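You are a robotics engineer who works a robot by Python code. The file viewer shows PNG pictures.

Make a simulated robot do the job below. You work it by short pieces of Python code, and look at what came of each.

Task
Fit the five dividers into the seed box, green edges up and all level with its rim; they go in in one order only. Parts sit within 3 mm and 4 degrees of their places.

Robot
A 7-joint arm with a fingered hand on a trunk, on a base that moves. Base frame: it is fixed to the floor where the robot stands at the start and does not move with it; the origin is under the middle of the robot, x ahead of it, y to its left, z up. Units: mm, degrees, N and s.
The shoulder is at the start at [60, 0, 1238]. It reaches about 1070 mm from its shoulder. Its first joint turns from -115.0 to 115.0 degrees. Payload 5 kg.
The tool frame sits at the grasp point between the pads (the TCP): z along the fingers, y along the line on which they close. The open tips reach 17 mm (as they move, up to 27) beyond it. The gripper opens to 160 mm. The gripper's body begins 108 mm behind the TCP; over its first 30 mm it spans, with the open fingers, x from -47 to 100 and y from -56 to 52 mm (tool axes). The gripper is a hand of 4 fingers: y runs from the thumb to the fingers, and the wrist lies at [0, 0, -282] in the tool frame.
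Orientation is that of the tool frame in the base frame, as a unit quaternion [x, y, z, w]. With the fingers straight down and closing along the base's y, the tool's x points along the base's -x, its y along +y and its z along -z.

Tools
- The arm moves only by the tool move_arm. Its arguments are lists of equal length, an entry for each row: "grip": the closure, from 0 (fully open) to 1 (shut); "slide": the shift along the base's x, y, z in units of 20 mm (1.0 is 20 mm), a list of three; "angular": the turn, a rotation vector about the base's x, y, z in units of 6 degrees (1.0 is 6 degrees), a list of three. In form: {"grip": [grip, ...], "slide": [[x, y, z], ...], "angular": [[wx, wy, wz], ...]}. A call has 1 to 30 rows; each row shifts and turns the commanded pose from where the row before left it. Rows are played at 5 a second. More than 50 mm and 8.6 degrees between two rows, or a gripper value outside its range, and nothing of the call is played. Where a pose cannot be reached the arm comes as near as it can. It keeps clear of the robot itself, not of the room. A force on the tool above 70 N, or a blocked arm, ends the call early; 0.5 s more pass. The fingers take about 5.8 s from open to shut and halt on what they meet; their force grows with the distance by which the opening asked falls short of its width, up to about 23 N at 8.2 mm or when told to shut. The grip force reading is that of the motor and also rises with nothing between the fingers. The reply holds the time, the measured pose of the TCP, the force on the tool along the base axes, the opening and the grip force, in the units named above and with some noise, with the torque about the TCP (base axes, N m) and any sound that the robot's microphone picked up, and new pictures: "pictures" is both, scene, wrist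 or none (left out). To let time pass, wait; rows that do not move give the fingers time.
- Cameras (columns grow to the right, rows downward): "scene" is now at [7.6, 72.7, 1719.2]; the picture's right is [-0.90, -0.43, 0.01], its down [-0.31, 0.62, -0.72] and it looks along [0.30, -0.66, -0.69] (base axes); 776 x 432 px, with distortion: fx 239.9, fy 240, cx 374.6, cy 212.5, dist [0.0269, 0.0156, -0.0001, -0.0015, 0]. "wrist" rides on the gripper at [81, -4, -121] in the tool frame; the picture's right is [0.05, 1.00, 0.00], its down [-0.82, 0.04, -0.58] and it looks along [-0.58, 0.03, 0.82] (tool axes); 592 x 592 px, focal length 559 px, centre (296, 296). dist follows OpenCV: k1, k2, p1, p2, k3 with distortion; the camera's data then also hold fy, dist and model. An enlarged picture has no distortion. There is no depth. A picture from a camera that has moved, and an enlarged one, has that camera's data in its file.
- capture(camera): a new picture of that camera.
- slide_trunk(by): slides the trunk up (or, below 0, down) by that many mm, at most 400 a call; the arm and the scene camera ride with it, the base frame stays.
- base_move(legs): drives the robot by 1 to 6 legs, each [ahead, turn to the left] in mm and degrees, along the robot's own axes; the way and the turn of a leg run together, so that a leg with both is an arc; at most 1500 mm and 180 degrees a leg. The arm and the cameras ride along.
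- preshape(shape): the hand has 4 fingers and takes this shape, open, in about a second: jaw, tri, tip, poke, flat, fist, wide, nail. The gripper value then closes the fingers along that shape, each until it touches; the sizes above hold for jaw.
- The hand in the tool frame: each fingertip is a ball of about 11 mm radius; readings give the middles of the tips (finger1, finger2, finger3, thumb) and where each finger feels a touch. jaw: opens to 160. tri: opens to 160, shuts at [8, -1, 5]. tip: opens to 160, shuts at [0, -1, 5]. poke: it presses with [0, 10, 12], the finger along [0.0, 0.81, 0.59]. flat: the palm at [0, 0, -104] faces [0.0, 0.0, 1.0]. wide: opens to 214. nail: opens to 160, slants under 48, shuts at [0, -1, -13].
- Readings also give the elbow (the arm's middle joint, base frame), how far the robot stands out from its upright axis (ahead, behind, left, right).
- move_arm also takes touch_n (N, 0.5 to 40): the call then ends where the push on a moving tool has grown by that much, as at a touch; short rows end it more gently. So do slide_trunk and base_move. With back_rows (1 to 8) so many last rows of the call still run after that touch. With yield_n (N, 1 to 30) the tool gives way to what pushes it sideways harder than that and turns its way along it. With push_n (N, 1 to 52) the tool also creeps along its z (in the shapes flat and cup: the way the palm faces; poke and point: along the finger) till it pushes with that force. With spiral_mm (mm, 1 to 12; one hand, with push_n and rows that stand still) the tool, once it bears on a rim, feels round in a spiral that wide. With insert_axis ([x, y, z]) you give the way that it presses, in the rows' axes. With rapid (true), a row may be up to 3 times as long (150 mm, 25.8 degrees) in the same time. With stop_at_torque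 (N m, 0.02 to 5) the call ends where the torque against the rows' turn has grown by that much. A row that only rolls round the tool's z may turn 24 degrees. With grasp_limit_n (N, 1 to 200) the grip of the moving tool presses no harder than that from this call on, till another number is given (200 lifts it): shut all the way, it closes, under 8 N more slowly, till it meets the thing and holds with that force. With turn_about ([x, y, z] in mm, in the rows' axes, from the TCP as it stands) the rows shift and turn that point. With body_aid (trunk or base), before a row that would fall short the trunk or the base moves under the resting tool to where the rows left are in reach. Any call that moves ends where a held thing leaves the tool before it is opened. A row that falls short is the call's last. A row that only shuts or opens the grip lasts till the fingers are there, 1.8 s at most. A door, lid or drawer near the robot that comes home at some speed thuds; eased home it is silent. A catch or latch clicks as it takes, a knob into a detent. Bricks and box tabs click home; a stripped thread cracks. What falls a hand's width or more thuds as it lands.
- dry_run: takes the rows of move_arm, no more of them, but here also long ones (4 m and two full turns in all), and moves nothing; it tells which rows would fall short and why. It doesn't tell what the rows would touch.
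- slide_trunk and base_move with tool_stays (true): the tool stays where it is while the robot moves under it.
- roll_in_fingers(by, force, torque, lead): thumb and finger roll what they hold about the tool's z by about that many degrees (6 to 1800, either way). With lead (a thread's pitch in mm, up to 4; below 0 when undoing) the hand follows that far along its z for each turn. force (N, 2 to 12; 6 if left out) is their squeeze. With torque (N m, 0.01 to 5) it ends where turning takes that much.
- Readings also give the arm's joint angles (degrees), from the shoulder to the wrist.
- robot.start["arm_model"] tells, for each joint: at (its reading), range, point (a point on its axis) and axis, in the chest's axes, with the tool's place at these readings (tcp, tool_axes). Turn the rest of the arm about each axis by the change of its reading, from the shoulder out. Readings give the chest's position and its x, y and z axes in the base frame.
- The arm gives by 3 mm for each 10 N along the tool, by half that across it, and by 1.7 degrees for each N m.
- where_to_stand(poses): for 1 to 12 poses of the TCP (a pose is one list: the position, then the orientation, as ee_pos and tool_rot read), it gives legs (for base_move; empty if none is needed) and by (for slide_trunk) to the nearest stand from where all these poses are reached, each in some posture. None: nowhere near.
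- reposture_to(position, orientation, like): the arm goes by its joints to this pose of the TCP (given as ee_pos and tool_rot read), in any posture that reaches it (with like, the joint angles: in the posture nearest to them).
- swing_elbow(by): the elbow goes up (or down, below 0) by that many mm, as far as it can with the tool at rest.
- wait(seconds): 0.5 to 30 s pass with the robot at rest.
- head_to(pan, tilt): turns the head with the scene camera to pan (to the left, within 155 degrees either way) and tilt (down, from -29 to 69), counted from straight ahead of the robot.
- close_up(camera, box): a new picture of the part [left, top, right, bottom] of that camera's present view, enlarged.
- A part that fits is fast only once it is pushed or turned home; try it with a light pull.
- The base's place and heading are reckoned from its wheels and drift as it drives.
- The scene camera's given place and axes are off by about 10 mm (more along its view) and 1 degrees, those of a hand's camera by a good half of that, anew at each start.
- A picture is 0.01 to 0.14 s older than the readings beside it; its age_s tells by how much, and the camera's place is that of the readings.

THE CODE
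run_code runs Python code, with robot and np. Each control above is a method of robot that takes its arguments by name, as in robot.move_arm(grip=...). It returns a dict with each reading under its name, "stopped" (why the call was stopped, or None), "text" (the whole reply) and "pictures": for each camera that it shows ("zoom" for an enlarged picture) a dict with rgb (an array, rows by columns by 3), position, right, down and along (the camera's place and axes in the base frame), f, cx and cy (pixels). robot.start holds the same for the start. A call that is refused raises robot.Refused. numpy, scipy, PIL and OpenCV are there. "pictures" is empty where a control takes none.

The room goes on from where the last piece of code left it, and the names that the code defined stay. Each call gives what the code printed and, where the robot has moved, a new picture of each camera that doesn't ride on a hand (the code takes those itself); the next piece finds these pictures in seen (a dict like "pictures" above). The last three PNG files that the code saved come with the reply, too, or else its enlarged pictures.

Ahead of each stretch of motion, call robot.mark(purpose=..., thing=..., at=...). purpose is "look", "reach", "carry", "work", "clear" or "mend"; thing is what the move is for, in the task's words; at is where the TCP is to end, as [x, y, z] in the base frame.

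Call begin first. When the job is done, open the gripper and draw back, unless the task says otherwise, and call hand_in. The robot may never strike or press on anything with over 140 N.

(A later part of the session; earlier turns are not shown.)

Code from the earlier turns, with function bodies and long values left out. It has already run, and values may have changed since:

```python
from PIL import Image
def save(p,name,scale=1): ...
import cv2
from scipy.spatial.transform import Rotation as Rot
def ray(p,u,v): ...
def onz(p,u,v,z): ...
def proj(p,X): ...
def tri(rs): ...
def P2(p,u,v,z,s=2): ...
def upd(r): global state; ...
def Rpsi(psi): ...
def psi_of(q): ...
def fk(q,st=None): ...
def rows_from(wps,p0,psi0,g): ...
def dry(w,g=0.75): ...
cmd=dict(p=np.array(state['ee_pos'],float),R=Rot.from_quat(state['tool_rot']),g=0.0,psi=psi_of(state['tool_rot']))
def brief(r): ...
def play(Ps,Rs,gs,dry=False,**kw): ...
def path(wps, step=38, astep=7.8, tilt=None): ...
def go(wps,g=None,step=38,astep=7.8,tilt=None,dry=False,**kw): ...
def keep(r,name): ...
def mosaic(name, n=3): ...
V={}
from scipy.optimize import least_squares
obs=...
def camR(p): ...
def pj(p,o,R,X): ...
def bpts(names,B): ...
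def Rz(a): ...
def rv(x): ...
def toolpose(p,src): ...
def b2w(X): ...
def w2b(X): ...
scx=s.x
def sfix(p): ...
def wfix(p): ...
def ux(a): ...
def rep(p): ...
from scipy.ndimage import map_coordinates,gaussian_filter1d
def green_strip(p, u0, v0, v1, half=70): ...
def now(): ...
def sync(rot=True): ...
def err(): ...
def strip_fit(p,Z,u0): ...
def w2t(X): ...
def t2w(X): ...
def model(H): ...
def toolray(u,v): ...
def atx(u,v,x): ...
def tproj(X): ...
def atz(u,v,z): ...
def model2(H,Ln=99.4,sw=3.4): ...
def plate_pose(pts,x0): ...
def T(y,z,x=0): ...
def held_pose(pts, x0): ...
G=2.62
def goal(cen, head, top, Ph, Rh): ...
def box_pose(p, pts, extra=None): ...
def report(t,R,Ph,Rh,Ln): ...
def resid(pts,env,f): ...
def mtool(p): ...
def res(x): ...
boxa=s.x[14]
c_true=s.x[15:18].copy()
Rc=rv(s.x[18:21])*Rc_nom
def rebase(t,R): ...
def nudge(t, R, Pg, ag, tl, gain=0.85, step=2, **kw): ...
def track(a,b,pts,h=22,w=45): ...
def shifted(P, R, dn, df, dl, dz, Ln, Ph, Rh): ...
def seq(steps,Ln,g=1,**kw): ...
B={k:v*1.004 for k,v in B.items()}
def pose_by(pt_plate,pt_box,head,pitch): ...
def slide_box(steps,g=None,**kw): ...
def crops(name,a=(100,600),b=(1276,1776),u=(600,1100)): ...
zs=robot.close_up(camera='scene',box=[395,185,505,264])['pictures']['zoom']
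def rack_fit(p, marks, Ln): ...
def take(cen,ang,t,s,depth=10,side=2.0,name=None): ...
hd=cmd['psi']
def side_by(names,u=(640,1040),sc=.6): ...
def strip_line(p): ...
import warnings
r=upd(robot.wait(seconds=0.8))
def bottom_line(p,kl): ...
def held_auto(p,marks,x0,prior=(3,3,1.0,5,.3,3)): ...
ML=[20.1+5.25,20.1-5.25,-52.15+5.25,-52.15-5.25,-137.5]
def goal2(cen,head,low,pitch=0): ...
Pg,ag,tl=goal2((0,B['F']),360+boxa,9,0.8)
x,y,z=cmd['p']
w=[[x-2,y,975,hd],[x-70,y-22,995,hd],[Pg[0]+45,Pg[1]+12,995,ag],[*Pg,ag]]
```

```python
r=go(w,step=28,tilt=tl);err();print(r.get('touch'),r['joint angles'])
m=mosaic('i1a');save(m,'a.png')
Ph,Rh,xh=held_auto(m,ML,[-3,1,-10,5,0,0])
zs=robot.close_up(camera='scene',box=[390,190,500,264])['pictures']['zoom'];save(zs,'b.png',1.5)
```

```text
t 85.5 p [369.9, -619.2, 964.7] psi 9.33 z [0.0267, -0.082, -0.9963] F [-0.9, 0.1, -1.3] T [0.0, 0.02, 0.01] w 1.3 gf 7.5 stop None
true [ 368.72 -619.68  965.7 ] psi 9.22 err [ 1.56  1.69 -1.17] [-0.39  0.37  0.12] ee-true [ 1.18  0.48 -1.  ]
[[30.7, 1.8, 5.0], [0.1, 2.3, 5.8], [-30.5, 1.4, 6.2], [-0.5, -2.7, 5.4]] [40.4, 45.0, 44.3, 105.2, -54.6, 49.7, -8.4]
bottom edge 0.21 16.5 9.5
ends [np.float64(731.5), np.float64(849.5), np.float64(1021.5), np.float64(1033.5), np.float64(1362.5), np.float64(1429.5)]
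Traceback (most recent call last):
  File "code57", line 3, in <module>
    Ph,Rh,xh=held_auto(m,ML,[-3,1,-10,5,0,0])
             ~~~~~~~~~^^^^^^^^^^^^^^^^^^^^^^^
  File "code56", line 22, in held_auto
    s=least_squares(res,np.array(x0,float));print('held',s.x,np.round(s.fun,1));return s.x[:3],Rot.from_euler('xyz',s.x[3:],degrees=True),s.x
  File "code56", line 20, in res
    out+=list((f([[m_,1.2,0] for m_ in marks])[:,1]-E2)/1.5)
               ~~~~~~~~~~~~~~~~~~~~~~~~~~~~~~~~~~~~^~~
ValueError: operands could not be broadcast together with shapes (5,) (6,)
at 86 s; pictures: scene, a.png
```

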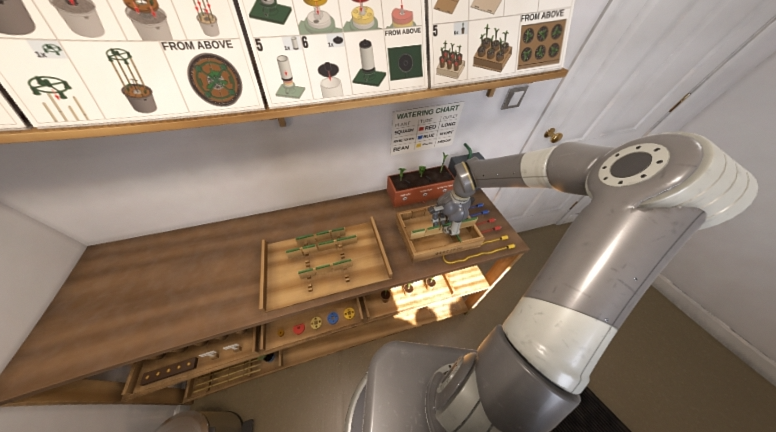

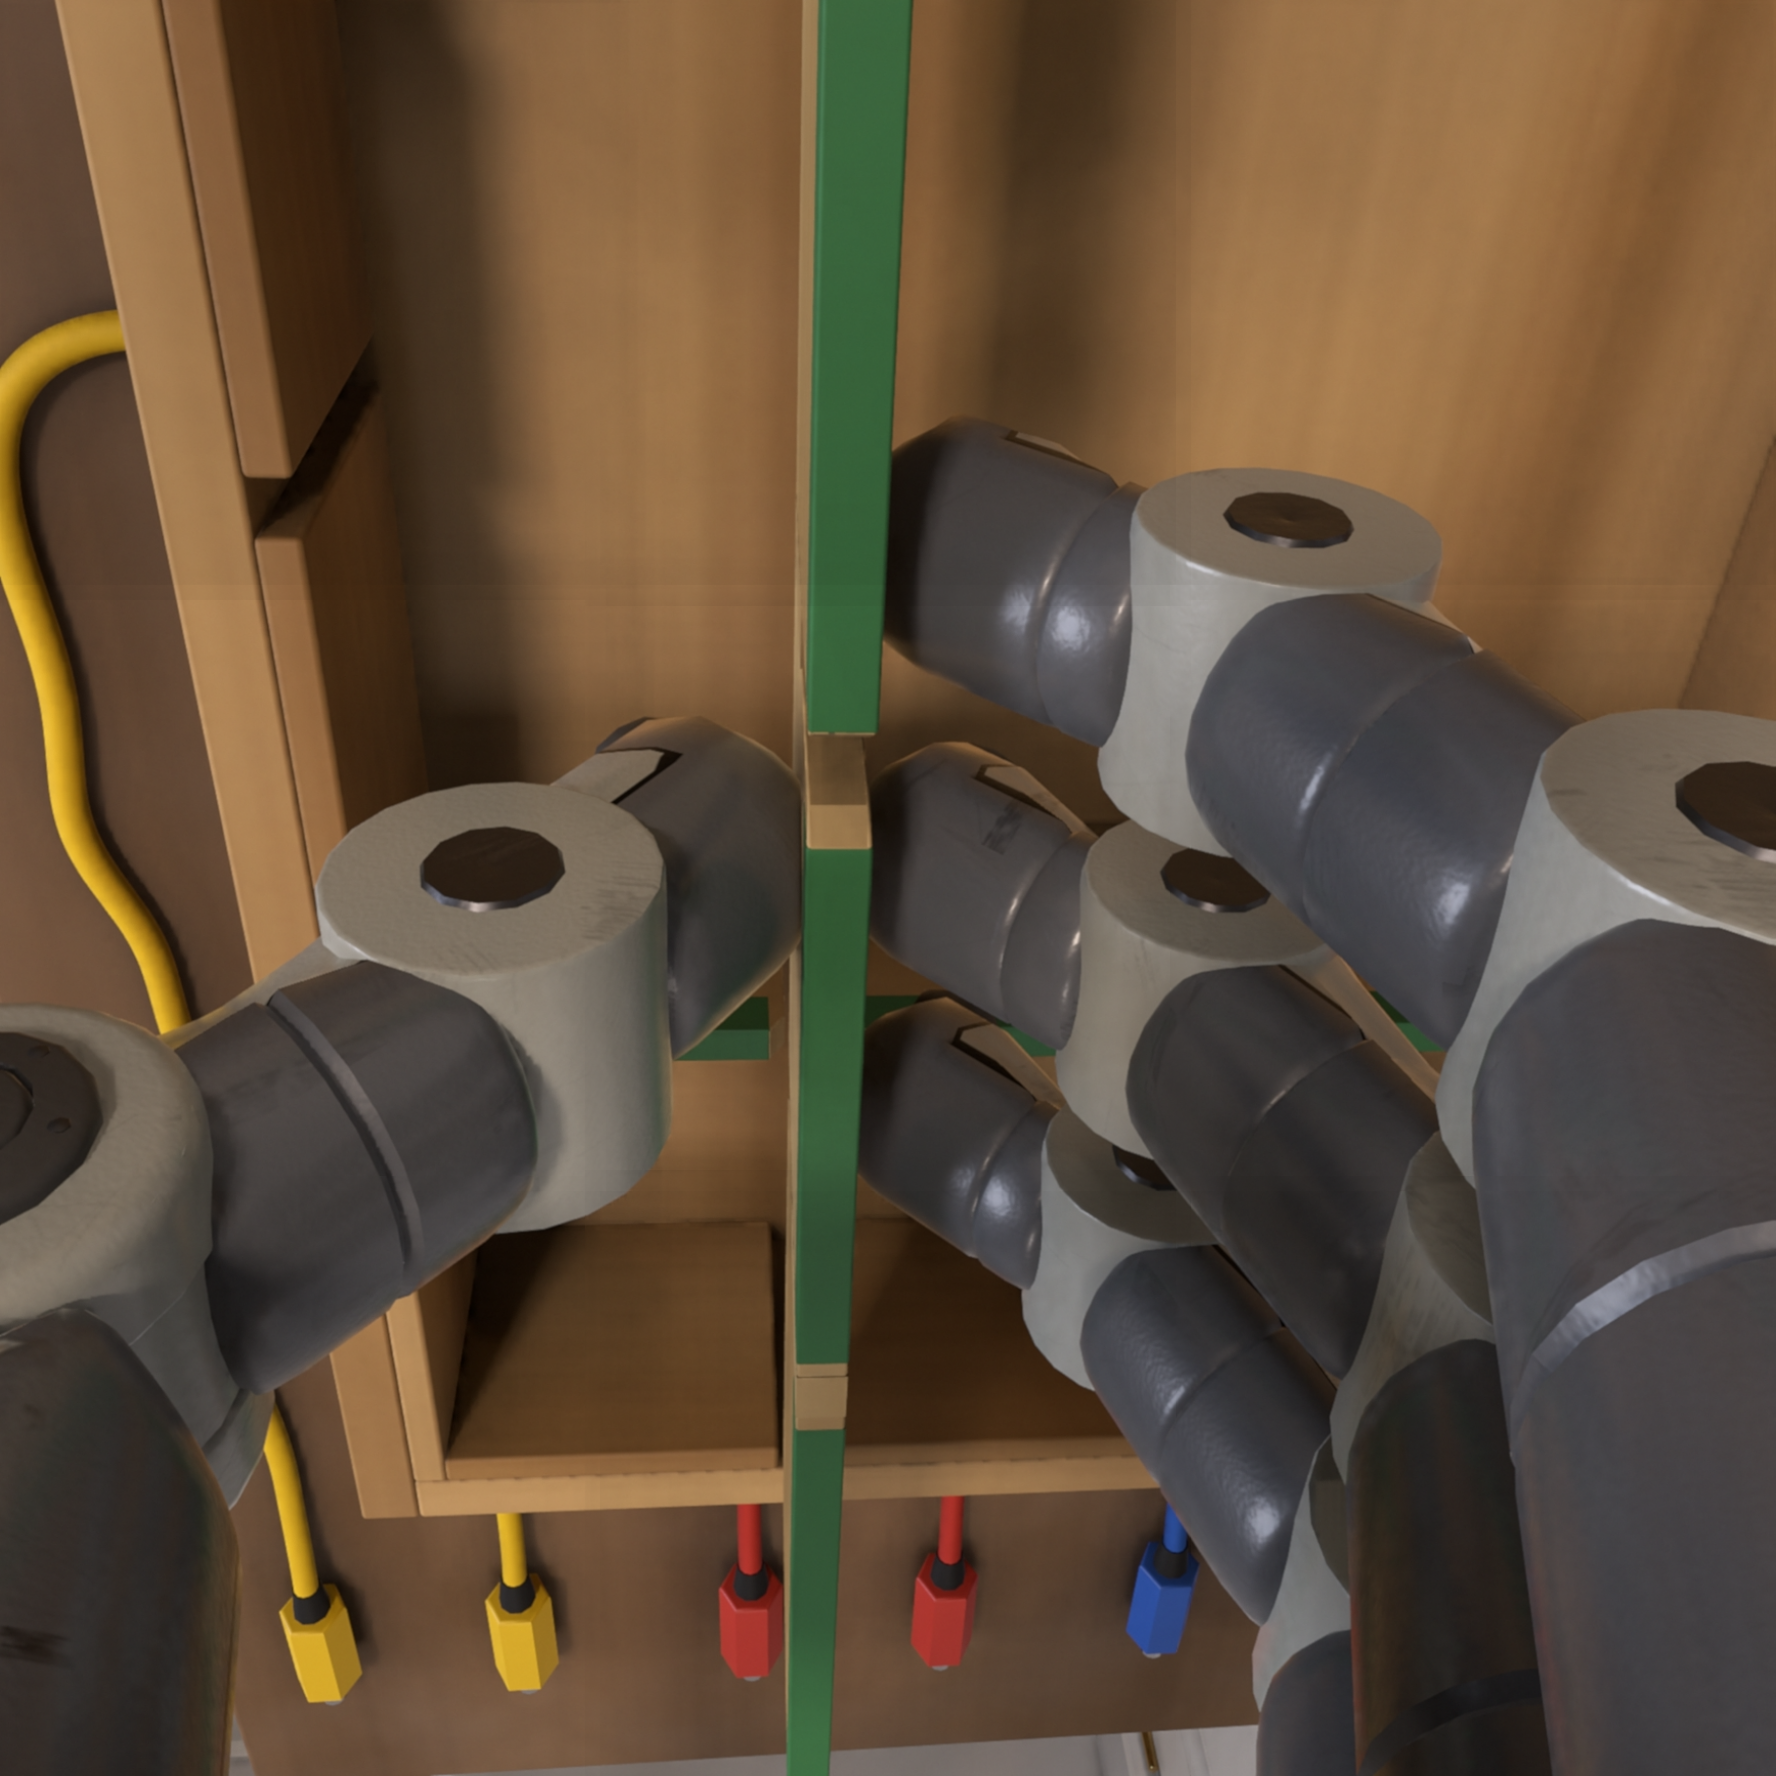

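```python
def strip_line(p):
    E=green_strip(p,lambda v:860-v*40/1500,2,1775,half=110);E=E[np.isfinite(E).all(1)];ks=[]
    for j in (1,2):
        k=np.polyfit(E[:,0],E[:,j],1)
        for th in (10,3,1.2): ok=abs(np.polyval(k,E[:,0])-E[:,j])<th;k=np.polyfit(E[ok,0],E[ok,j],1)
        ks.append(k)
    I=p['rgb'].astype(float);Gn=(I[...,1]-I[...,0])/(I[...,1]+I[...,0]+10);vs=np.arange(2,1775)
    g=vs[map_coordinates(Gn,[vs,np.polyval(ks[1],vs)-18],order=1)>.05];br=np.where(np.diff(g)>20)[0]
    return ks,[float(v) for i in br for v in (g[i]+.5,g[i+1]-.5)]+([g[-1]+.5] if g[-1]<1770 else [])
Ph,Rh,xh=held_auto(m,ML,[-3,1,-10,5,0,0])
obs['i1a']=[("B+g,W,0",243,476),("B+g,W-d,0",291,477),("B-g,W,0",256,539),("B-g,W-d,0",303,539),("B+g,W-d,-H",374,334),("n,W+t,0",57,0),("n,W+t,0",255,985),("n,W,0",160,0),("n,W,0",318,935),("n,W-d,0",213,0),("-L-t,W+t,0",362,1519),("-L-t,W,0",421,1517),("-L,W,0",416,1481),("-L,W-d,0",445,1480),("-L+d,F+g,-H",769,1222),("-L+d,F+g,0",776,1448),("-L,F+g,0",776,1468),("-L-t,n,0",1157,1488),("n,-W+d,-H",1775,436),("n,-W+d,-H",1678,709)]
t,R=box_pose(m,obs['i1a']);report(t,R,Ph,Rh,139.3);print(B['F'],B['L'])
print('err',Rz(-boxa).apply(t-cmd['p']),Rz(-boxa).apply(np.degrees((R*cmd['R'].inv()).as_rotvec())))
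zs=robot.close_up(camera='scene',box=[390,190,500,264])['pictures']['zoom'];save(zs,'b.png',1.5)
```

```text
bottom edge 0.21 16.5 9.5
ends [np.float64(731.5), np.float64(849.5), np.float64(1362.5), np.float64(1429.5)]
held [ -3.33   0.26 -10.2    3.94  -0.1   -0.29] [ 0.1  0.2  0.4 -0.4 -0.5 -0.6  0.1  0.  -0.1  0.6 -0.6  0.1 -0.2 -0.1 -0.2 -0.2 -0.2 -0.3 -0.1]
box fit [ 0.81  0.7   1.16  0.09  0.03 -0.08] res [ 0.1  0.4 -0.8  0.3 -2.4 -0.7 -3.3  0.  -2.9  1.   0.5 -0.4 -1.9 -3.2 -3.6  1.1 -0.6 -0.8 -0.9 -1.7  0.4 -0.4  0.2  0.1  1.5  1.   1.1  0.6 -0.5 -1.5 -0.9
  0.3]
[139.3, 0, 50] [141.32  42.81   9.88]
[-139.3, 0, 50] [-137.26   40.26    7.  ]
[139.3, 0, 0] [140.79  43.7   59.86]
[-139.3, 0, 0] [-137.78   41.15   56.99]
39.988972838667394 140.16951627905874
err [ 2.71  1.99 -0.01] [-0.23  0.44  0.04]
at 86 s; pictures: b.png
```

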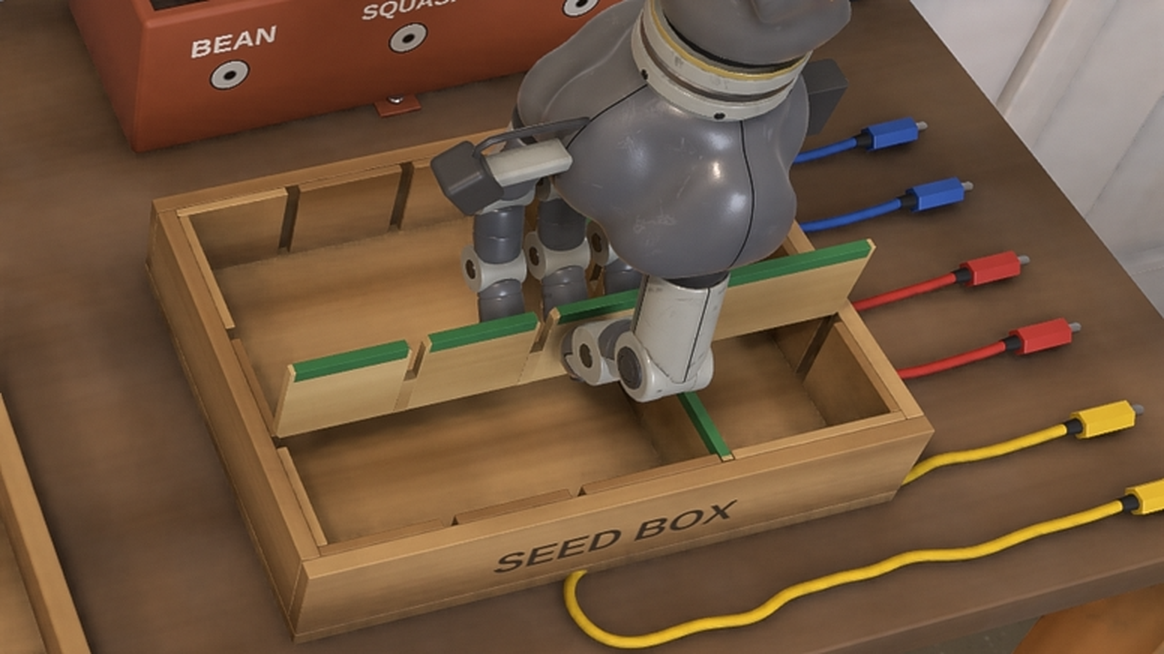

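```python
def box_edges():
    L,W,t,d,g,H=[B[k] for k in 'LWtdgH'];S=[]
    for s in (1,-1):
        S+=[((-L-t,s*(W+t),0),(L+t,s*(W+t),0),None),((s*(L+t),-W-t,0),(s*(L+t),W+t,0),None)]
        xs=[-L+d]+[B[k]+e*g for k in 'CBA' for e in (-1,1)]+[L-d]
        for a,b in zip(xs[::2],xs[1::2]): S.append(((a,s*(W-d),0),(b,s*(W-d),0),None))
        for x in xs[1:-1]: S+=[((x,s*(W-d),0),(x,s*W,0),None),((x,s*(W-d),-2),(x,s*(W-d),-H+2),(0,-s,0))]
        ys=[-W+d]+[B[k]+e*g for k in 'KF' for e in (-1,1)]+[W-d]
        for a,b in zip(ys[::2],ys[1::2]): S.append(((s*(L-d),a,0),(s*(L-d),b,0),None))
        for y in ys[1:-1]: S+=[((s*(L-d),y,0),(s*L,y,0),None),((s*(L-d),y,-2),(s*(L-d),y,-H+2),(-s,0,0))]
    X=[];Dv=[];N=[]
    for a,b,n in S:
        a,b=np.array(a),np.array(b);l=np.linalg.norm(b-a);k=6 if l<6 else int(l/2.5)
        for f in np.linspace(.25,.75,k) if l<6 else (np.arange(k)+.5)/k: X.append(a+f*(b-a));Dv.append((b-a)/l);N.append(n or (0,0,1))
    return np.array(X),np.array(Dv),np.array(N,float)
def hand_mask(p,strip=True):
    M=np.zeros((1776,1776),np.uint8)
    for i,tp in enumerate(np.array(p['tips'])):
        ch=[tp,tp+[0,19,-19],tp+[0,35,-54],[tp[0],38,-104]] if i<3 else [tp,tp+[0,-13,-22],tp+[0,-39,-50],[0,-40,-104]]
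        rs=[13,17.5,18,16] if i<3 else [15,19.5,21,18]
        for j in range(3):
            for f in np.linspace(0,1,8):
                X=np.array(ch[j])*(1-f)+np.array(ch[j+1])*f;u=tproj(X)[0];z=Rc.inv().apply(X-c_true)[2]
                cv2.circle(M,(int(u[0]),int(u[1])),int((rs[j]*(1-f)+rs[j+1]*f)*1678/z),1,-1)
    if strip:
        (kl,kr),_=strip_line(p);cv2.fillPoly(M,[np.int32([(kl[1]-strip*32,0),(kr[1]+8,0),(np.polyval(kr,1776)+8,1776),(np.polyval(kl,1776)-16,1776)])],1)
    return M
def box_auto(p,draw=None,strip=True):
    t0,R0_=mtool(p);X,Dv,N=box_edges();M=hand_mask(p,strip)
    oc=w2b(t0+R0_.apply(c_true));v=oc-X;ok=(v*N).sum(1)/np.linalg.norm(v,axis=1)>.12;X,Dv=b2w(X[ok]),Rz(boxa).apply(Dv[ok])
    front=(R0_*Rc).inv().apply(X-t0-R0_.apply(c_true))[:,2]>30;X,Dv=X[front],Dv[front]
    def pr(x,X): return tproj((rv(x[3:])*R0_).inv().apply(X-t0-x[:3]))
    def vis(U): return (U.min(1)>8)&(U.max(1)<1767)&(map_coordinates(M,U[:,::-1].T,order=0,mode='nearest')==0)
    x=np.zeros(6);U=pr(x,X);ok=vis(U);X,Dv,U=X[ok],Dv[ok],U[ok]
    Tn=pr(x,X+Dv)-U;Nn=np.stack([-Tn[:,1],Tn[:,0]],1);Nn/=np.linalg.norm(Nn,axis=1)[:,None]
    Lg=np.log(cv2.GaussianBlur(p['rgb'].astype(np.float32),(0,0),1.0)+10);ss=np.arange(-70,70.1,.5)
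    Q=U[:,None]+ss[None,:,None]*Nn[:,None]
    Pf=np.stack([map_coordinates(Lg[...,c],[Q[...,1],Q[...,0]],order=1,mode='nearest') for c in range(3)],-1)
    Gr=np.linalg.norm(np.gradient(Pf,axis=1),axis=2)*2*(map_coordinates(M,[Q[...,1],Q[...,0]],order=0,mode='nearest')==0)
    J=np.stack([((pr(np.eye(6)[i]*.1,X)-U)*Nn).sum(1)/.1 for i in range(6)],1)
    Gc=gaussian_filter1d(np.minimum(Gr,.08),5,axis=1);g1=np.arange(-3.6,3.7,.3);Gd=np.array(np.meshgrid(g1,g1,np.arange(-3,3.1,.5))).reshape(3,-1).T
    idx=np.clip(np.round((Gd@J[:,:3].T+70)*2).astype(int),0,len(ss)-1);x[:3]=Gd[Gc[np.arange(len(U))[None],idx].sum(1).argmax()]
    for wd in (7,5,4,3):
        c=((pr(x,X)-U)*Nn).sum(1);Wn=Gr*np.exp(-.5*((ss[None]-c[:,None])/wd)**2)*(abs(ss[None]-c[:,None])<=wd+1);j=Wn.argmax(1)
        for _ in range(3): j=np.clip(j,1,len(ss)-2);j=j+np.stack([Gr[np.arange(len(j)),j+e] for e in (-1,0,1)]).argmax(0)-1
        w=np.minimum(Gr[np.arange(len(j)),j]/.06,1)*(Gr[np.arange(len(j)),j]>.025)/3
        s=least_squares(lambda x:np.r_[w*(((pr(x,X)-U)*Nn).sum(1)-ss[j]),x[:3]/2,x[3:]/.15],x,loss='soft_l1',f_scale=.5);x=s.x
    print('auto',x,'n',(w>0).sum(),'rms px',np.sqrt(np.mean((((pr(x,X)-U)*Nn).sum(1)-ss[j])[w>0]**2)).round(2))
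    if draw:
        I=p['rgb'].copy()
        for u in pr(x,X): cv2.circle(I,(int(round(u[0])),int(round(u[1]))),3,(0,255,255),-1)
        Image.fromarray(I).resize((888,888),Image.LANCZOS).save(draw)
    return t0+x[:3],rv(x[3:])*R0_
import io,contextlib
for k in ('i3a','i3b','i3d','i3e','i1a'):
    with contextlib.redirect_stdout(io.StringIO()): t,R=box_pose(V[k],obs[k])
    ta,Ra=box_auto(V[k],'a.png');print(k,'auto-manual (tool axes)',R.inv().apply(ta-t),np.degrees((R.inv()*Ra).as_rotvec()))
```

```text
auto [-0.1  -0.34  0.92 -0.09 -0.06 -0.13] n 264 rms px 1.85
i3a auto-manual (tool axes) [-0.09  0.04 -0.18] [-0.01  0.1   0.03]
auto [ 0.19 -0.65  0.56  0.04 -0.32 -0.16] n 260 rms px 1.67
i3b auto-manual (tool axes) [0.03 0.4  0.19] [ 0.16 -0.03  0.09]
auto [ 0.35 -0.18  0.32  0.05 -0.13 -0.12] n 263 rms px 1.54
i3d auto-manual (tool axes) [ 0.06  0.03 -0.2 ] [-0.04  0.09  0.05]
auto [-0.1   0.22 -0.47 -0.08 -0.11 -0.03] n 236 rms px 1.67
i3e auto-manual (tool axes) [-0.04 -0.06  0.13] [-0.04  0.01  0.04]
auto [-0.08  1.   -0.02 -0.06  0.5   0.07] n 216 rms px 1.52
i1a auto-manual (tool axes) [-0.23 -0.72  1.62] [-0.07 -0.47 -0.19]
at 86 s; pictures: a.png
```

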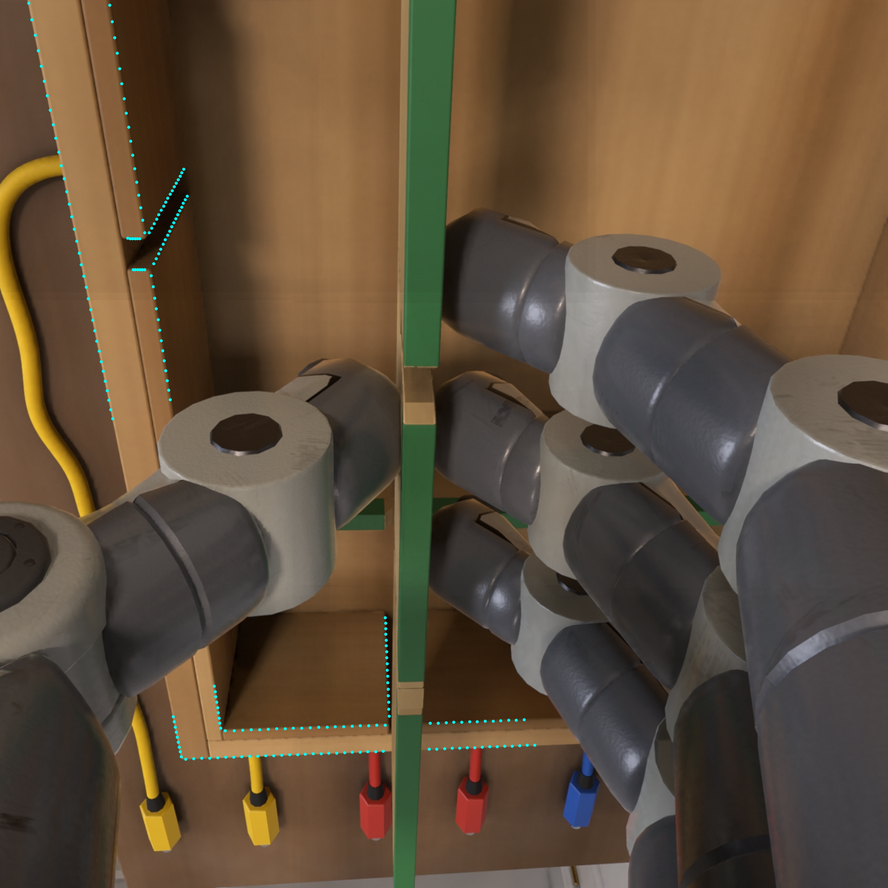

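```python
_be=box_edges
def box_edges():
    X,Dv,N=_be();L,W,d,H=[B[k] for k in 'LWdH'];X,Dv,N=list(X),list(Dv),list(N)
    for s in (1,-1):
        for x in np.arange(-L+12,L-10,4):
            if min(abs(x-B[k]) for k in 'ABC')>6: X.append([x,s*(W-d),-H]);Dv.append([1,0,0]);N.append([0,-s,0])
        for y in np.arange(-W+12,W-10,4):
            if min(abs(y-B[k]) for k in 'FK')>6: X.append([s*(L-d),y,-H]);Dv.append([0,1,0]);N.append([-s,0,0])
    return np.array(X,float),np.array(Dv,float),np.array(N,float)
def edge_offsets(rgb,U,Nn,w):
    Lg=np.log(cv2.GaussianBlur(rgb.astype(np.float32),(0,0),.6)+10);ss=np.arange(-w,w+.01,.1);Q=U[:,None]+ss[None,:,None]*Nn[:,None]
    Pf=np.stack([map_coordinates(Lg[...,c],[Q[...,1],Q[...,0]],order=3,mode='nearest') for c in range(3)],-1)
    return ss,np.linalg.norm(np.gradient(Pf,axis=1),axis=2)*10
def scene_cal(p):
    X,Dv,N=box_edges();v=w2b(p['position'])-X;ok=((v*N).sum(1)/np.linalg.norm(v,axis=1)>.12)&(X[:,2]>-40);X,Dv=b2w(X[ok]),Rz(boxa).apply(Dv[ok])
    pr=lambda x,X:pj(p,p['position']+x[:3],rv(x[3:])*camR(p),X)
    x=scx.copy();U=pr(x,X);ok=(U.min(1)>6)&(U[:,0]<770)&(U[:,1]<430);X,Dv,U=X[ok],Dv[ok],U[ok]
    Tn=pr(x,X+Dv)-U;Nn=np.stack([-Tn[:,1],Tn[:,0]],1);Nn/=np.linalg.norm(Nn,axis=1)[:,None]
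    ss,Gr=edge_offsets(p['rgb'],U,Nn,12);g1=np.arange(-7,7.1,.25);Gd=np.array(np.meshgrid(g1,g1)).reshape(2,-1).T;n=np.arange(len(U))
    c=Nn@Gd[np.minimum(Gr,.2)[n[None],np.round((Gd@Nn.T+12)*10).astype(int)].sum(1).argmax()]
    for wd in (2,1.5,1.2):
        j=(Gr*(abs(ss[None]-c[:,None])<=wd)).argmax(1);w=(Gr[n,j]>.07)*(abs(ss[j]-c)<wd-.15)*1.
        x=least_squares(lambda x:np.r_[w*(((pr(x,X)-U)*Nn).sum(1)-ss[j]),(x-scx)[:3]/3,(x-scx)[3:]/.3],x,loss='cauchy',f_scale=.4).x;c=((pr(x,X)-U)*Nn).sum(1)
    print('scene',x-scx,'n',w.sum(),'med',np.median(abs(c-ss[j])[w>0]).round(2))
    q=dict(p);M=(rv(x[3:])*camR(p)).as_matrix();q.update(position=p['position']+x[:3],right=M[:,0],down=M[:,1],along=M[:,2]);return q
def scene_line(q,A,Bp,towards,w=3.5):
    # how far (mm, across the view) the seen edge lies from the line A-B, positive toward 'towards'
    X=np.linspace(A,Bp,30);U=proj(q,X);Tn=U[-1]-U[0];Nn=np.array([-Tn[1],Tn[0]])/np.linalg.norm(Tn)
    if (proj(q,X[15]+towards)[0]-U[15])@Nn<0: Nn=-Nn
    ss,Gr=edge_offsets(q['rgb'],U,np.tile(Nn,(30,1)),w);g=Gr.mean(0)
    return round(ss[g.argmax()]*((X[15]-q['position'])@q['along'])/q['f'],2),round(g.max(),2)
def scene_check(q,t,R,segs):
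    W_=lambda X:t+R.apply(Ph+Rh.apply(X))
    for n,a,b,tw in segs: print('  ',n,scene_line(q,W_(a),W_(b),W_(tw)-W_([0,0,0])),end='')
    print()
SL=[('near bottom',[132,-2.5,50],[95,-2.5,50],[0,0,1]),('near band',[132,-G,7],[95,-G,7],[0,0,1]),('near top',[132,G,0],[95,G,0],[0,0,1]),('far bottom',[-132,-2.5,50],[-90,-2.5,50],[0,0,1]),('far top',[-132,G,0],[-90,G,0],[0,0,1]),('near end',[139.3,2.5,5],[139.3,2.5,42],[1,0,0]),('far end',[-139.3,-2.5,5],[-139.3,-2.5,35],[1,0,0])]
q=scene_cal(zs)
t,R=box_pose(V['i1a'],obs['i1a']);scene_check(q,t,R,SL);scene_check(q,ta,Ra,SL)
t,R=box_auto(V['i1a']);report(t,R,Ph,Rh,139.3);scene_check(q,t,R,SL)
Image.new('RGB',(8,8)).save('a.png')
```

```text
scene [ 4.16 -0.41 -5.78 -0.14  0.22 -0.24] n 766.0 med 0.19
box fit [ 0.81  0.7   1.16  0.09  0.03 -0.08] res [ 0.1  0.4 -0.8  0.3 -2.4 -0.7 -3.3  0.  -2.9  1.   0.5 -0.4 -1.9 -3.2 -3.6  1.1 -0.6 -0.8 -0.9 -1.7  0.4 -0.4  0.2  0.1  1.5  1.   1.1  0.6 -0.5 -1.5 -0.9
  0.3]
   near bottom (np.float64(-1.06), np.float32(0.99))   near band (np.float64(-1.6), np.float32(0.71))   near top (np.float64(-1.15), np.float32(0.45))   far bottom (np.float64(0.0), np.float32(1.32))   far top (np.float64(-0.33), np.float32(0.36))   near end (np.float64(-1.3), np.float32(0.28))   far end (np.float64(1.16), np.float32(0.61))
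   near bottom (np.float64(-2.33), np.float32(0.17))   near band (np.float64(-2.25), np.float32(0.03))   near top (np.float64(1.28), np.float32(0.14))   far bottom (np.float64(-0.62), np.float32(1.28))   far top (np.float64(-1.0), np.float32(0.35))   near end (np.float64(-0.52), np.float32(0.27))   far end (np.float64(1.56), np.float32(0.61))
auto [ 0.15  0.67  1.38 -0.02  0.13 -0.04] n 251 rms px 1.86
[139.3, 0, 50] [141.21  43.07   9.32]
[-139.3, 0, 50] [-137.37   40.31    7.  ]
[139.3, 0, 0] [140.78  44.04  59.31]
[-139.3, 0, 0] [-137.8    41.28   56.99]
   near bottom (np.float64(-1.53), np.float32(0.98))   near band (np.float64(-2.12), np.float32(0.7))   near top (np.float64(-1.66), np.float32(0.45))   far bottom (np.float64(-0.14), np.float32(1.32))   far top (np.float64(-0.53), np.float32(0.36))   near end (np.float64(-1.11), np.float32(0.28))   far end (np.float64(1.29), np.float32(0.62))
at 86 s; pictures: a.png
```

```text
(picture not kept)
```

```python
def green_ends(p):
    (kl,kr),ends=strip_line(p);I=p['rgb'].astype(float);Gn=(I[...,1]-I[...,0])/(I[...,1]+I[...,0]+10);out=[]
    for n,e in enumerate(ends):
        vs=np.arange(e-6,e+6,.1);y=np.mean([map_coordinates(Gn,[vs,np.polyval(kr,vs)-o],order=1,mode='nearest') for o in range(14,23)],0)>.05
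        out.append(vs[0]+y.sum()*.1 if n%2==0 else vs[-1]-y.sum()*.1)
    return kr,np.array(out)
def rack_ref(p,marks):
    # the divider still stands level on the tray: gives x, z, pitch in the hand and the marks as this camera sees them
    kr,ends=green_ends(p);marks=np.array(marks[:len(ends)]);t,R=mtool(p);up=R.inv().apply([0,0,-1]);pitch=np.degrees(np.arctan2(up[0],up[2]))
    Ry=Rot.from_euler('y',pitch,degrees=True);D=np.array([Ry.inv().apply(toolray(np.polyval(kr,v)-18,v)) for v in ends]);a=D[:,0]/D[:,2]
    c=np.polyfit(a,marks,1);P=c_true+Ry.apply([-c[1],0,c[0]]);print('ref',P,pitch,np.polyval(c,a)-marks)
    return [P[0],1,P[2],4.5,pitch,0],list(np.polyval(c,a))
def held2(p,ref):
    x0,marks=ref;(kl,kr),_=strip_line(p);kb=bottom_line(p,kl);E2=green_ends(p)[1][:len(marks)];marks=marks[:len(E2)]
    def res(x):
        f=lambda X:tproj(Rot.from_euler('xyz',x[3:],degrees=True).apply(X)+x[:3]);out=[]
        for k,y,z,w in ((kr,G,0,2),(kl,-G,7,1),(kb,-2.5,50,2)):
            q=f([[55,y,z],[0,y,z],[-90,y,z]]);out+=list(w*(q[:,0]-np.polyval(k,q[:,1])))
        out+=list((f([[m_,1.2,0] for m_ in marks])[:,1]-E2)/.5)
        return np.r_[out,(x-x0)/np.array((.3,3,.3,5,2,3))]
    s=least_squares(res,np.array(x0,float));print('held',s.x,'cost',round(s.cost,1));return s.x[:3],Rot.from_euler('xyz',s.x[3:],degrees=True)
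ref=rack_ref(V['d1b'],ML);Ph,Rh=held2(V['i1a'],ref)
t,R=box_auto(V['i1a']);report(t,R,Ph,Rh,139);scene_check(q,t,R,SL)
Pg,ag,tl=goal2((0,B['F']+.15),360+boxa,3.8,0.8);print(Pg,ag,tl)
r=nudge(t,R,Pg,ag,tl,gain=.8,step=2)
def look(name,Ln,segs,sbox=[390,190,500,264],show=True):
    global Ph,Rh,t,R,zs,q
    m=mosaic(name);Ph,Rh=held2(m,ref);t,R=box_auto(m,'a.png');report(t,R,Ph,Rh,Ln)
    print('err',Rz(-boxa).apply(t-cmd['p']),Rz(-boxa).apply(np.degrees((R*cmd['R'].inv()).as_rotvec())))
    zs=robot.close_up(camera='scene',box=sbox)['pictures']['zoom'];save(zs,'b.png',1.5);q=scene_cal(zs);scene_check(q,t,R,segs)
_sl=scene_line
def scene_line(*a,**k): return tuple(round(float(v),2) for v in _sl(*a,**k))
look('i1b',139,SL)
```

```text
ref [ -2.48   0.74 -11.34] 0.01153474274951813 [ 0.03 -0.05  0.11 -0.09]
bottom edge 0.21 16.5 9.5
held [ -2.59   0.25 -11.24   3.87   0.35  -0.29] cost 2.6
auto [ 0.15  0.67  1.38 -0.02  0.13 -0.04] n 251 rms px 1.86
[139, 0, 50] [142.01  43.2   11.44]
[-139, 0, 50] [-135.94   40.28    6.97]
[139, 0, 0] [141.19  44.23  61.42]
[-139, 0, 0] [-136.75   41.31   56.96]
   near bottom (np.float64(-0.66), np.float32(0.99))   near band (np.float64(-1.22), np.float32(0.71))   near top (np.float64(-0.83), np.float32(0.45))   far bottom (np.float64(0.0), np.float32(1.32))   far top (np.float64(-0.47), np.float32(0.37))   near end (np.float64(-1.82), np.float32(0.28))   far end (np.float64(0.68), np.float32(0.61))
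[ 366.92 -621.62  961.16] 368.58115528633016 [-3.87  0.47  0.02]
t 86.6 p [365.6, -622.6, 961.6] psi 8.64 z [0.027, -0.0661, -0.9974] F [0.4, 0.3, -0.2] T [0.03, -0.03, 0.01] w 1.3 gf 7.4 stop None
bottom edge 0.203 16.5 9.0
held [ -2.58   0.25 -11.25   3.85   0.36  -0.3 ] cost 2.2
auto [ 0.99  0.79 -0.36 -0.02  0.19 -0.07] n 253 rms px 1.76
[139, 0, 50] [137.79  39.53   7.2 ]
[-139, 0, 50] [-140.16   39.14    1.64]
[139, 0, 0] [136.79  39.71  57.19]
[-139, 0, 0] [-141.16   39.32   51.63]
err [-1.43 -0.66  0.62] [-0.18 -0.34  0.07]
scene [ 4.19 -0.67 -5.51 -0.11  0.21 -0.25] n 760.0 med 0.2
   near bottom (-1.0, 0.99)   near band (-1.61, 0.71)   near top (-1.16, 0.43)   far bottom (-0.14, 1.35)   far top (-0.67, 0.35)   near end (-1.7, 0.29)   far end (0.75, 0.61)
at 87 s; pictures: scene, a.png, b.png
```

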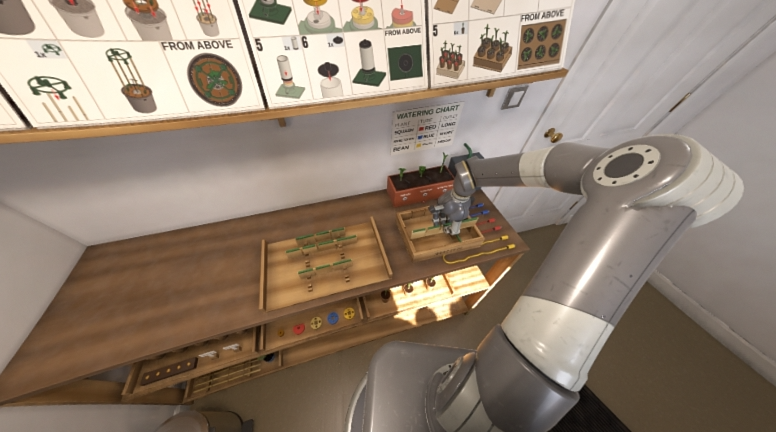

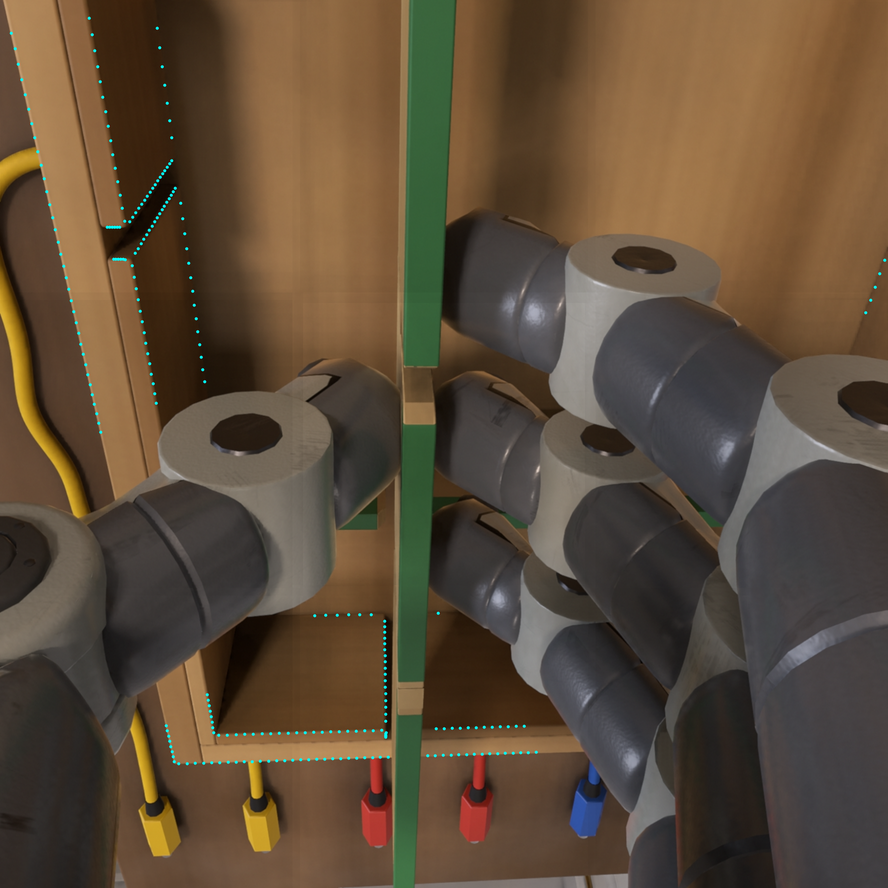

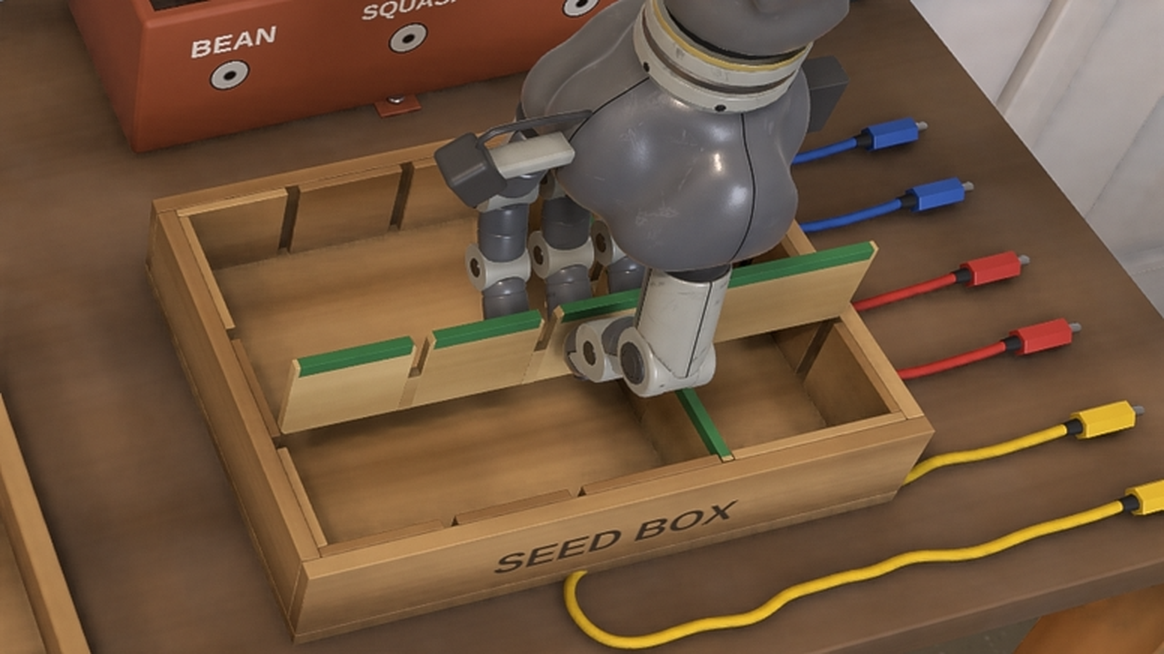

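```python
r=slide_box([(.8,.5,-.2),(1.3,.85,-.9),(1.3,.85,-2.2),(1.3,.85,-3.6),(1.3,.85,-4.8)],touch_n=1.5)
def small():
    A=Image.open('a.png').crop((250,450,600,850));Bm=Image.open('b.png').crop((150,200,950,600))
    J=Image.new('RGB',(1150,400));J.paste(A,(0,0));J.paste(Bm,(350,0));J.save('a.png');import os;os.remove('b.png')
look('i1c',139,SL);small()
```

```text
t 87.9 p [368.0, -624.2, 957.2] psi 8.64 z [0.027, -0.0661, -0.9974] F [0.2, 0.0, -0.5] T [-0.01, 0.07, -0.01] w 1.3 gf 6.6 stop None
bottom edge 0.202 17.5 9.5
held [ -2.29   0.23 -11.13   3.88  -0.89  -0.22] cost 2.5
auto [ 0.28  0.96 -0.93 -0.08  0.62  0.11] n 257 rms px 1.58
[139, 0, 50] [138.45  39.52  -3.16]
[-139, 0, 50] [-139.54   39.11   -0.27]
[139, 0, 0] [138.97  39.61  46.84]
[-139, 0, 0] [-139.02   39.2    49.73]
err [-0.96 -1.61 -0.62] [-0.11  0.16  0.24]
scene [ 4.5   0.01 -6.3  -0.17  0.25 -0.25] n 773.0 med 0.21
   near bottom (-2.36, 0.3)   near band (-2.28, 0.04)   near top (-2.27, 0.15)   far bottom (-0.7, 1.31)   far top (-1.14, 0.37)   near end (-0.79, 0.32)   far end (1.1, 0.61)
at 88 s; pictures: scene, a.png
```

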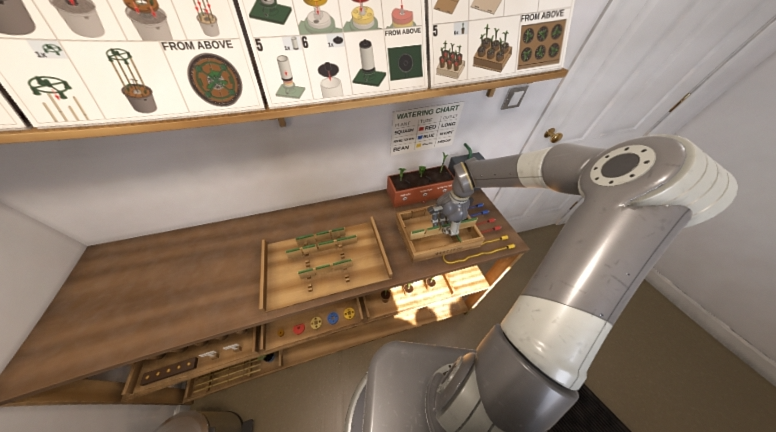

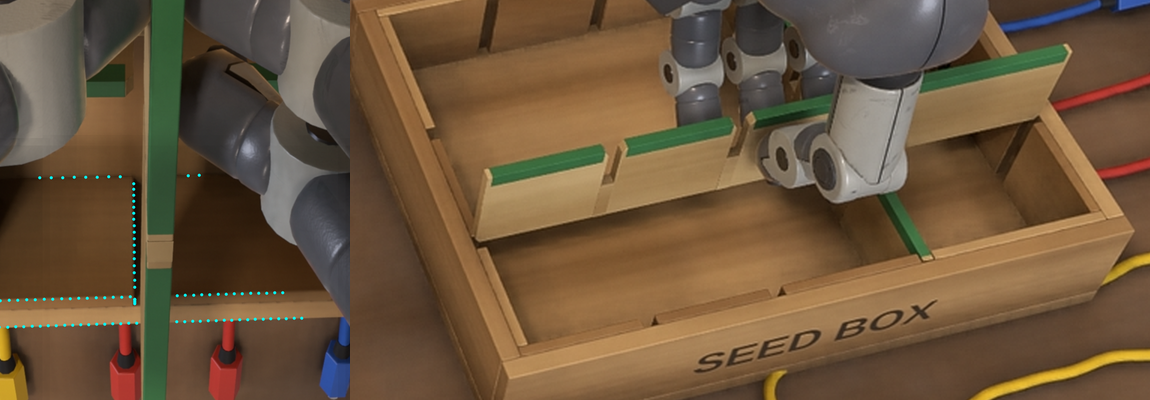

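```python
def ends_view(b1,b2):
    A=robot.close_up(camera='scene',box=b1)['pictures']['zoom']['rgb'];C_=robot.close_up(camera='scene',box=b2)['pictures']['zoom']['rgb']
    Image.fromarray(np.concatenate([A,C_],1)).save('a.png')
for X0,X1 in ((132,95),(-132,-90)):
    print(scene_line(q,b2w([X0,B['F']+2.5,0]),b2w([X1,B['F']+2.5,0]),np.array([0,1.,0]),w=5))
ends_view([398,235,422,249],[460,222,484,236])
```

```text
(-1.95, 1.13)
(-1.19, 1.34)
at 88 s; pictures: a.png
```

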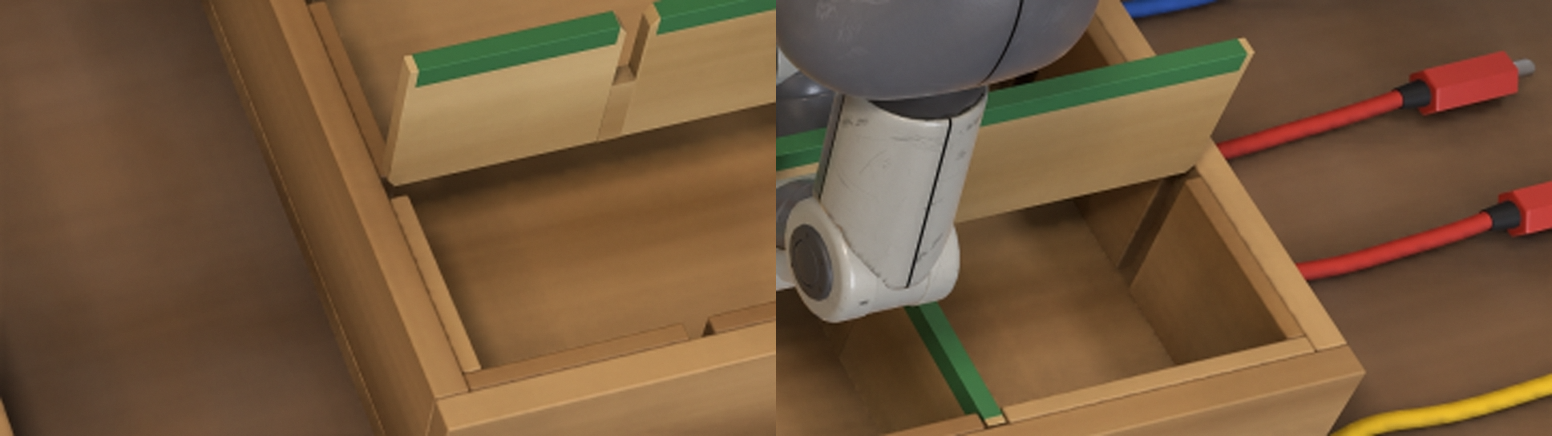

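```python
r=slide_box([(.2,.6,.5),(.4,1.2,.5),(.5,1.5,0),(.5,1.7,-1),(.5,1.9,-2),(.5,2.0,-3)],touch_n=1.5)
look('i1d',139,SL)
for X0,X1 in ((132,95),(-132,-90)):
    print(scene_line(q,b2w([X0,B['F']+2.5,0]),b2w([X1,B['F']+2.5,0]),np.array([0,1.,0]),w=5))
import os;os.remove('b.png');ends_view([398,235,422,249],[460,222,484,236])
```

```text
t 89.4 p [367.3, -622.4, 954.9] psi 8.76 z [0.0289, -0.064, -0.9975] F [0.9, -0.2, -0.6] T [0.03, -0.04, 0.03] w 0.4 gf 6.8 stop None
bottom edge 0.207 14.0 7.5
held [ -2.01  -0.01 -10.9    3.66  -1.54  -0.33] cost 4.5
auto [ 0.28  1.95 -2.39 -0.16  0.79  0.11] n 235 rms px 1.62
[139, 0, 50] [137.82  42.18  -8.6 ]
[-139, 0, 50] [-140.11   41.06   -2.08]
[139, 0, 0] [138.99  42.56  41.38]
[-139, 0, 0] [-138.93   41.44   47.91]
err [-1.7  -1.26 -1.01] [-0.22  0.27  0.32]
scene [ 4.1  -0.32 -5.62 -0.13  0.21 -0.24] n 753.0 med 0.19
   near bottom (-2.23, 0.15)   near band (2.28, 0.03)   near top (0.91, 0.15)   far bottom (-0.91, 1.32)   far top (-1.48, 0.39)   near end (-0.53, 0.41)   far end (1.3, 0.61)
(2.49, 1.17)
(1.53, 1.38)
at 89 s; pictures: scene, a.png
```

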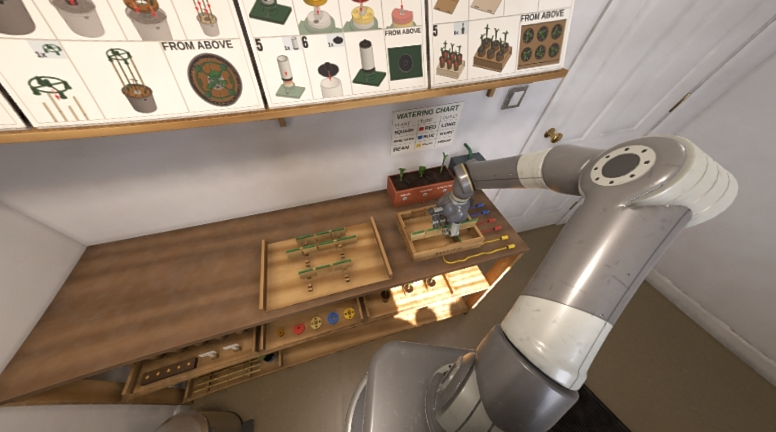

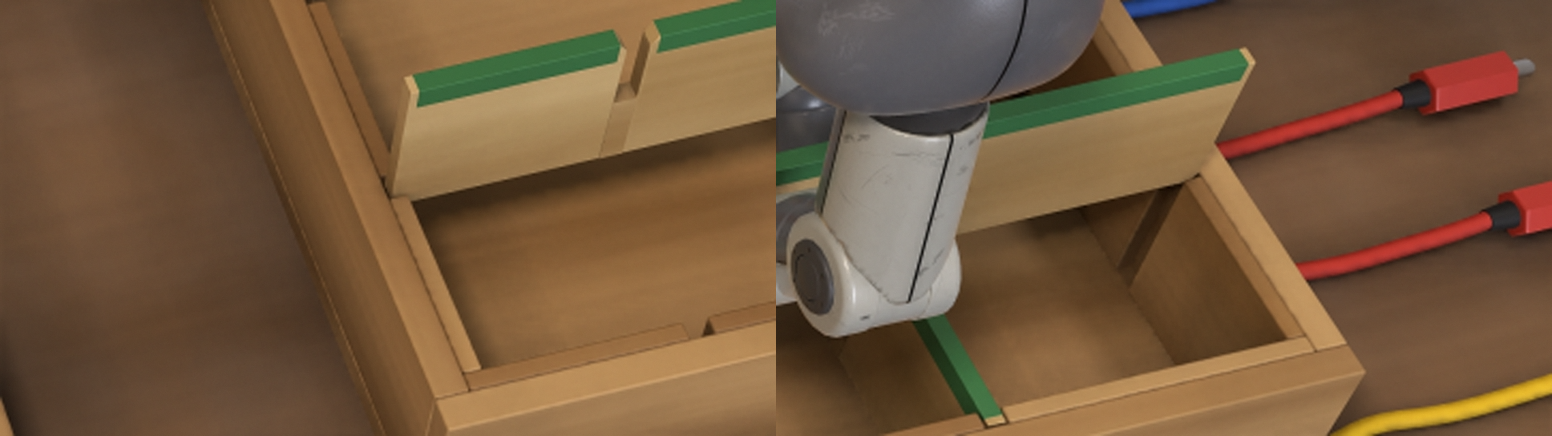

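```python
z=robot.close_up(camera='wrist',box=[240,490,285,535])['pictures']['zoom']['rgb']
z2=robot.close_up(camera='scene',box=[468,227,478,233])['pictures']['zoom'];print(z2['f'])
J=Image.new('RGB',(592+776,592));J.paste(Image.fromarray(z),(0,0));J.paste(Image.fromarray(z2['rgb']).crop((300,100,560,298)).resize((776,592),Image.BICUBIC),(592,0));J.save('a.png')
```

```text
3795.8
at 89 s; pictures: a.png
```

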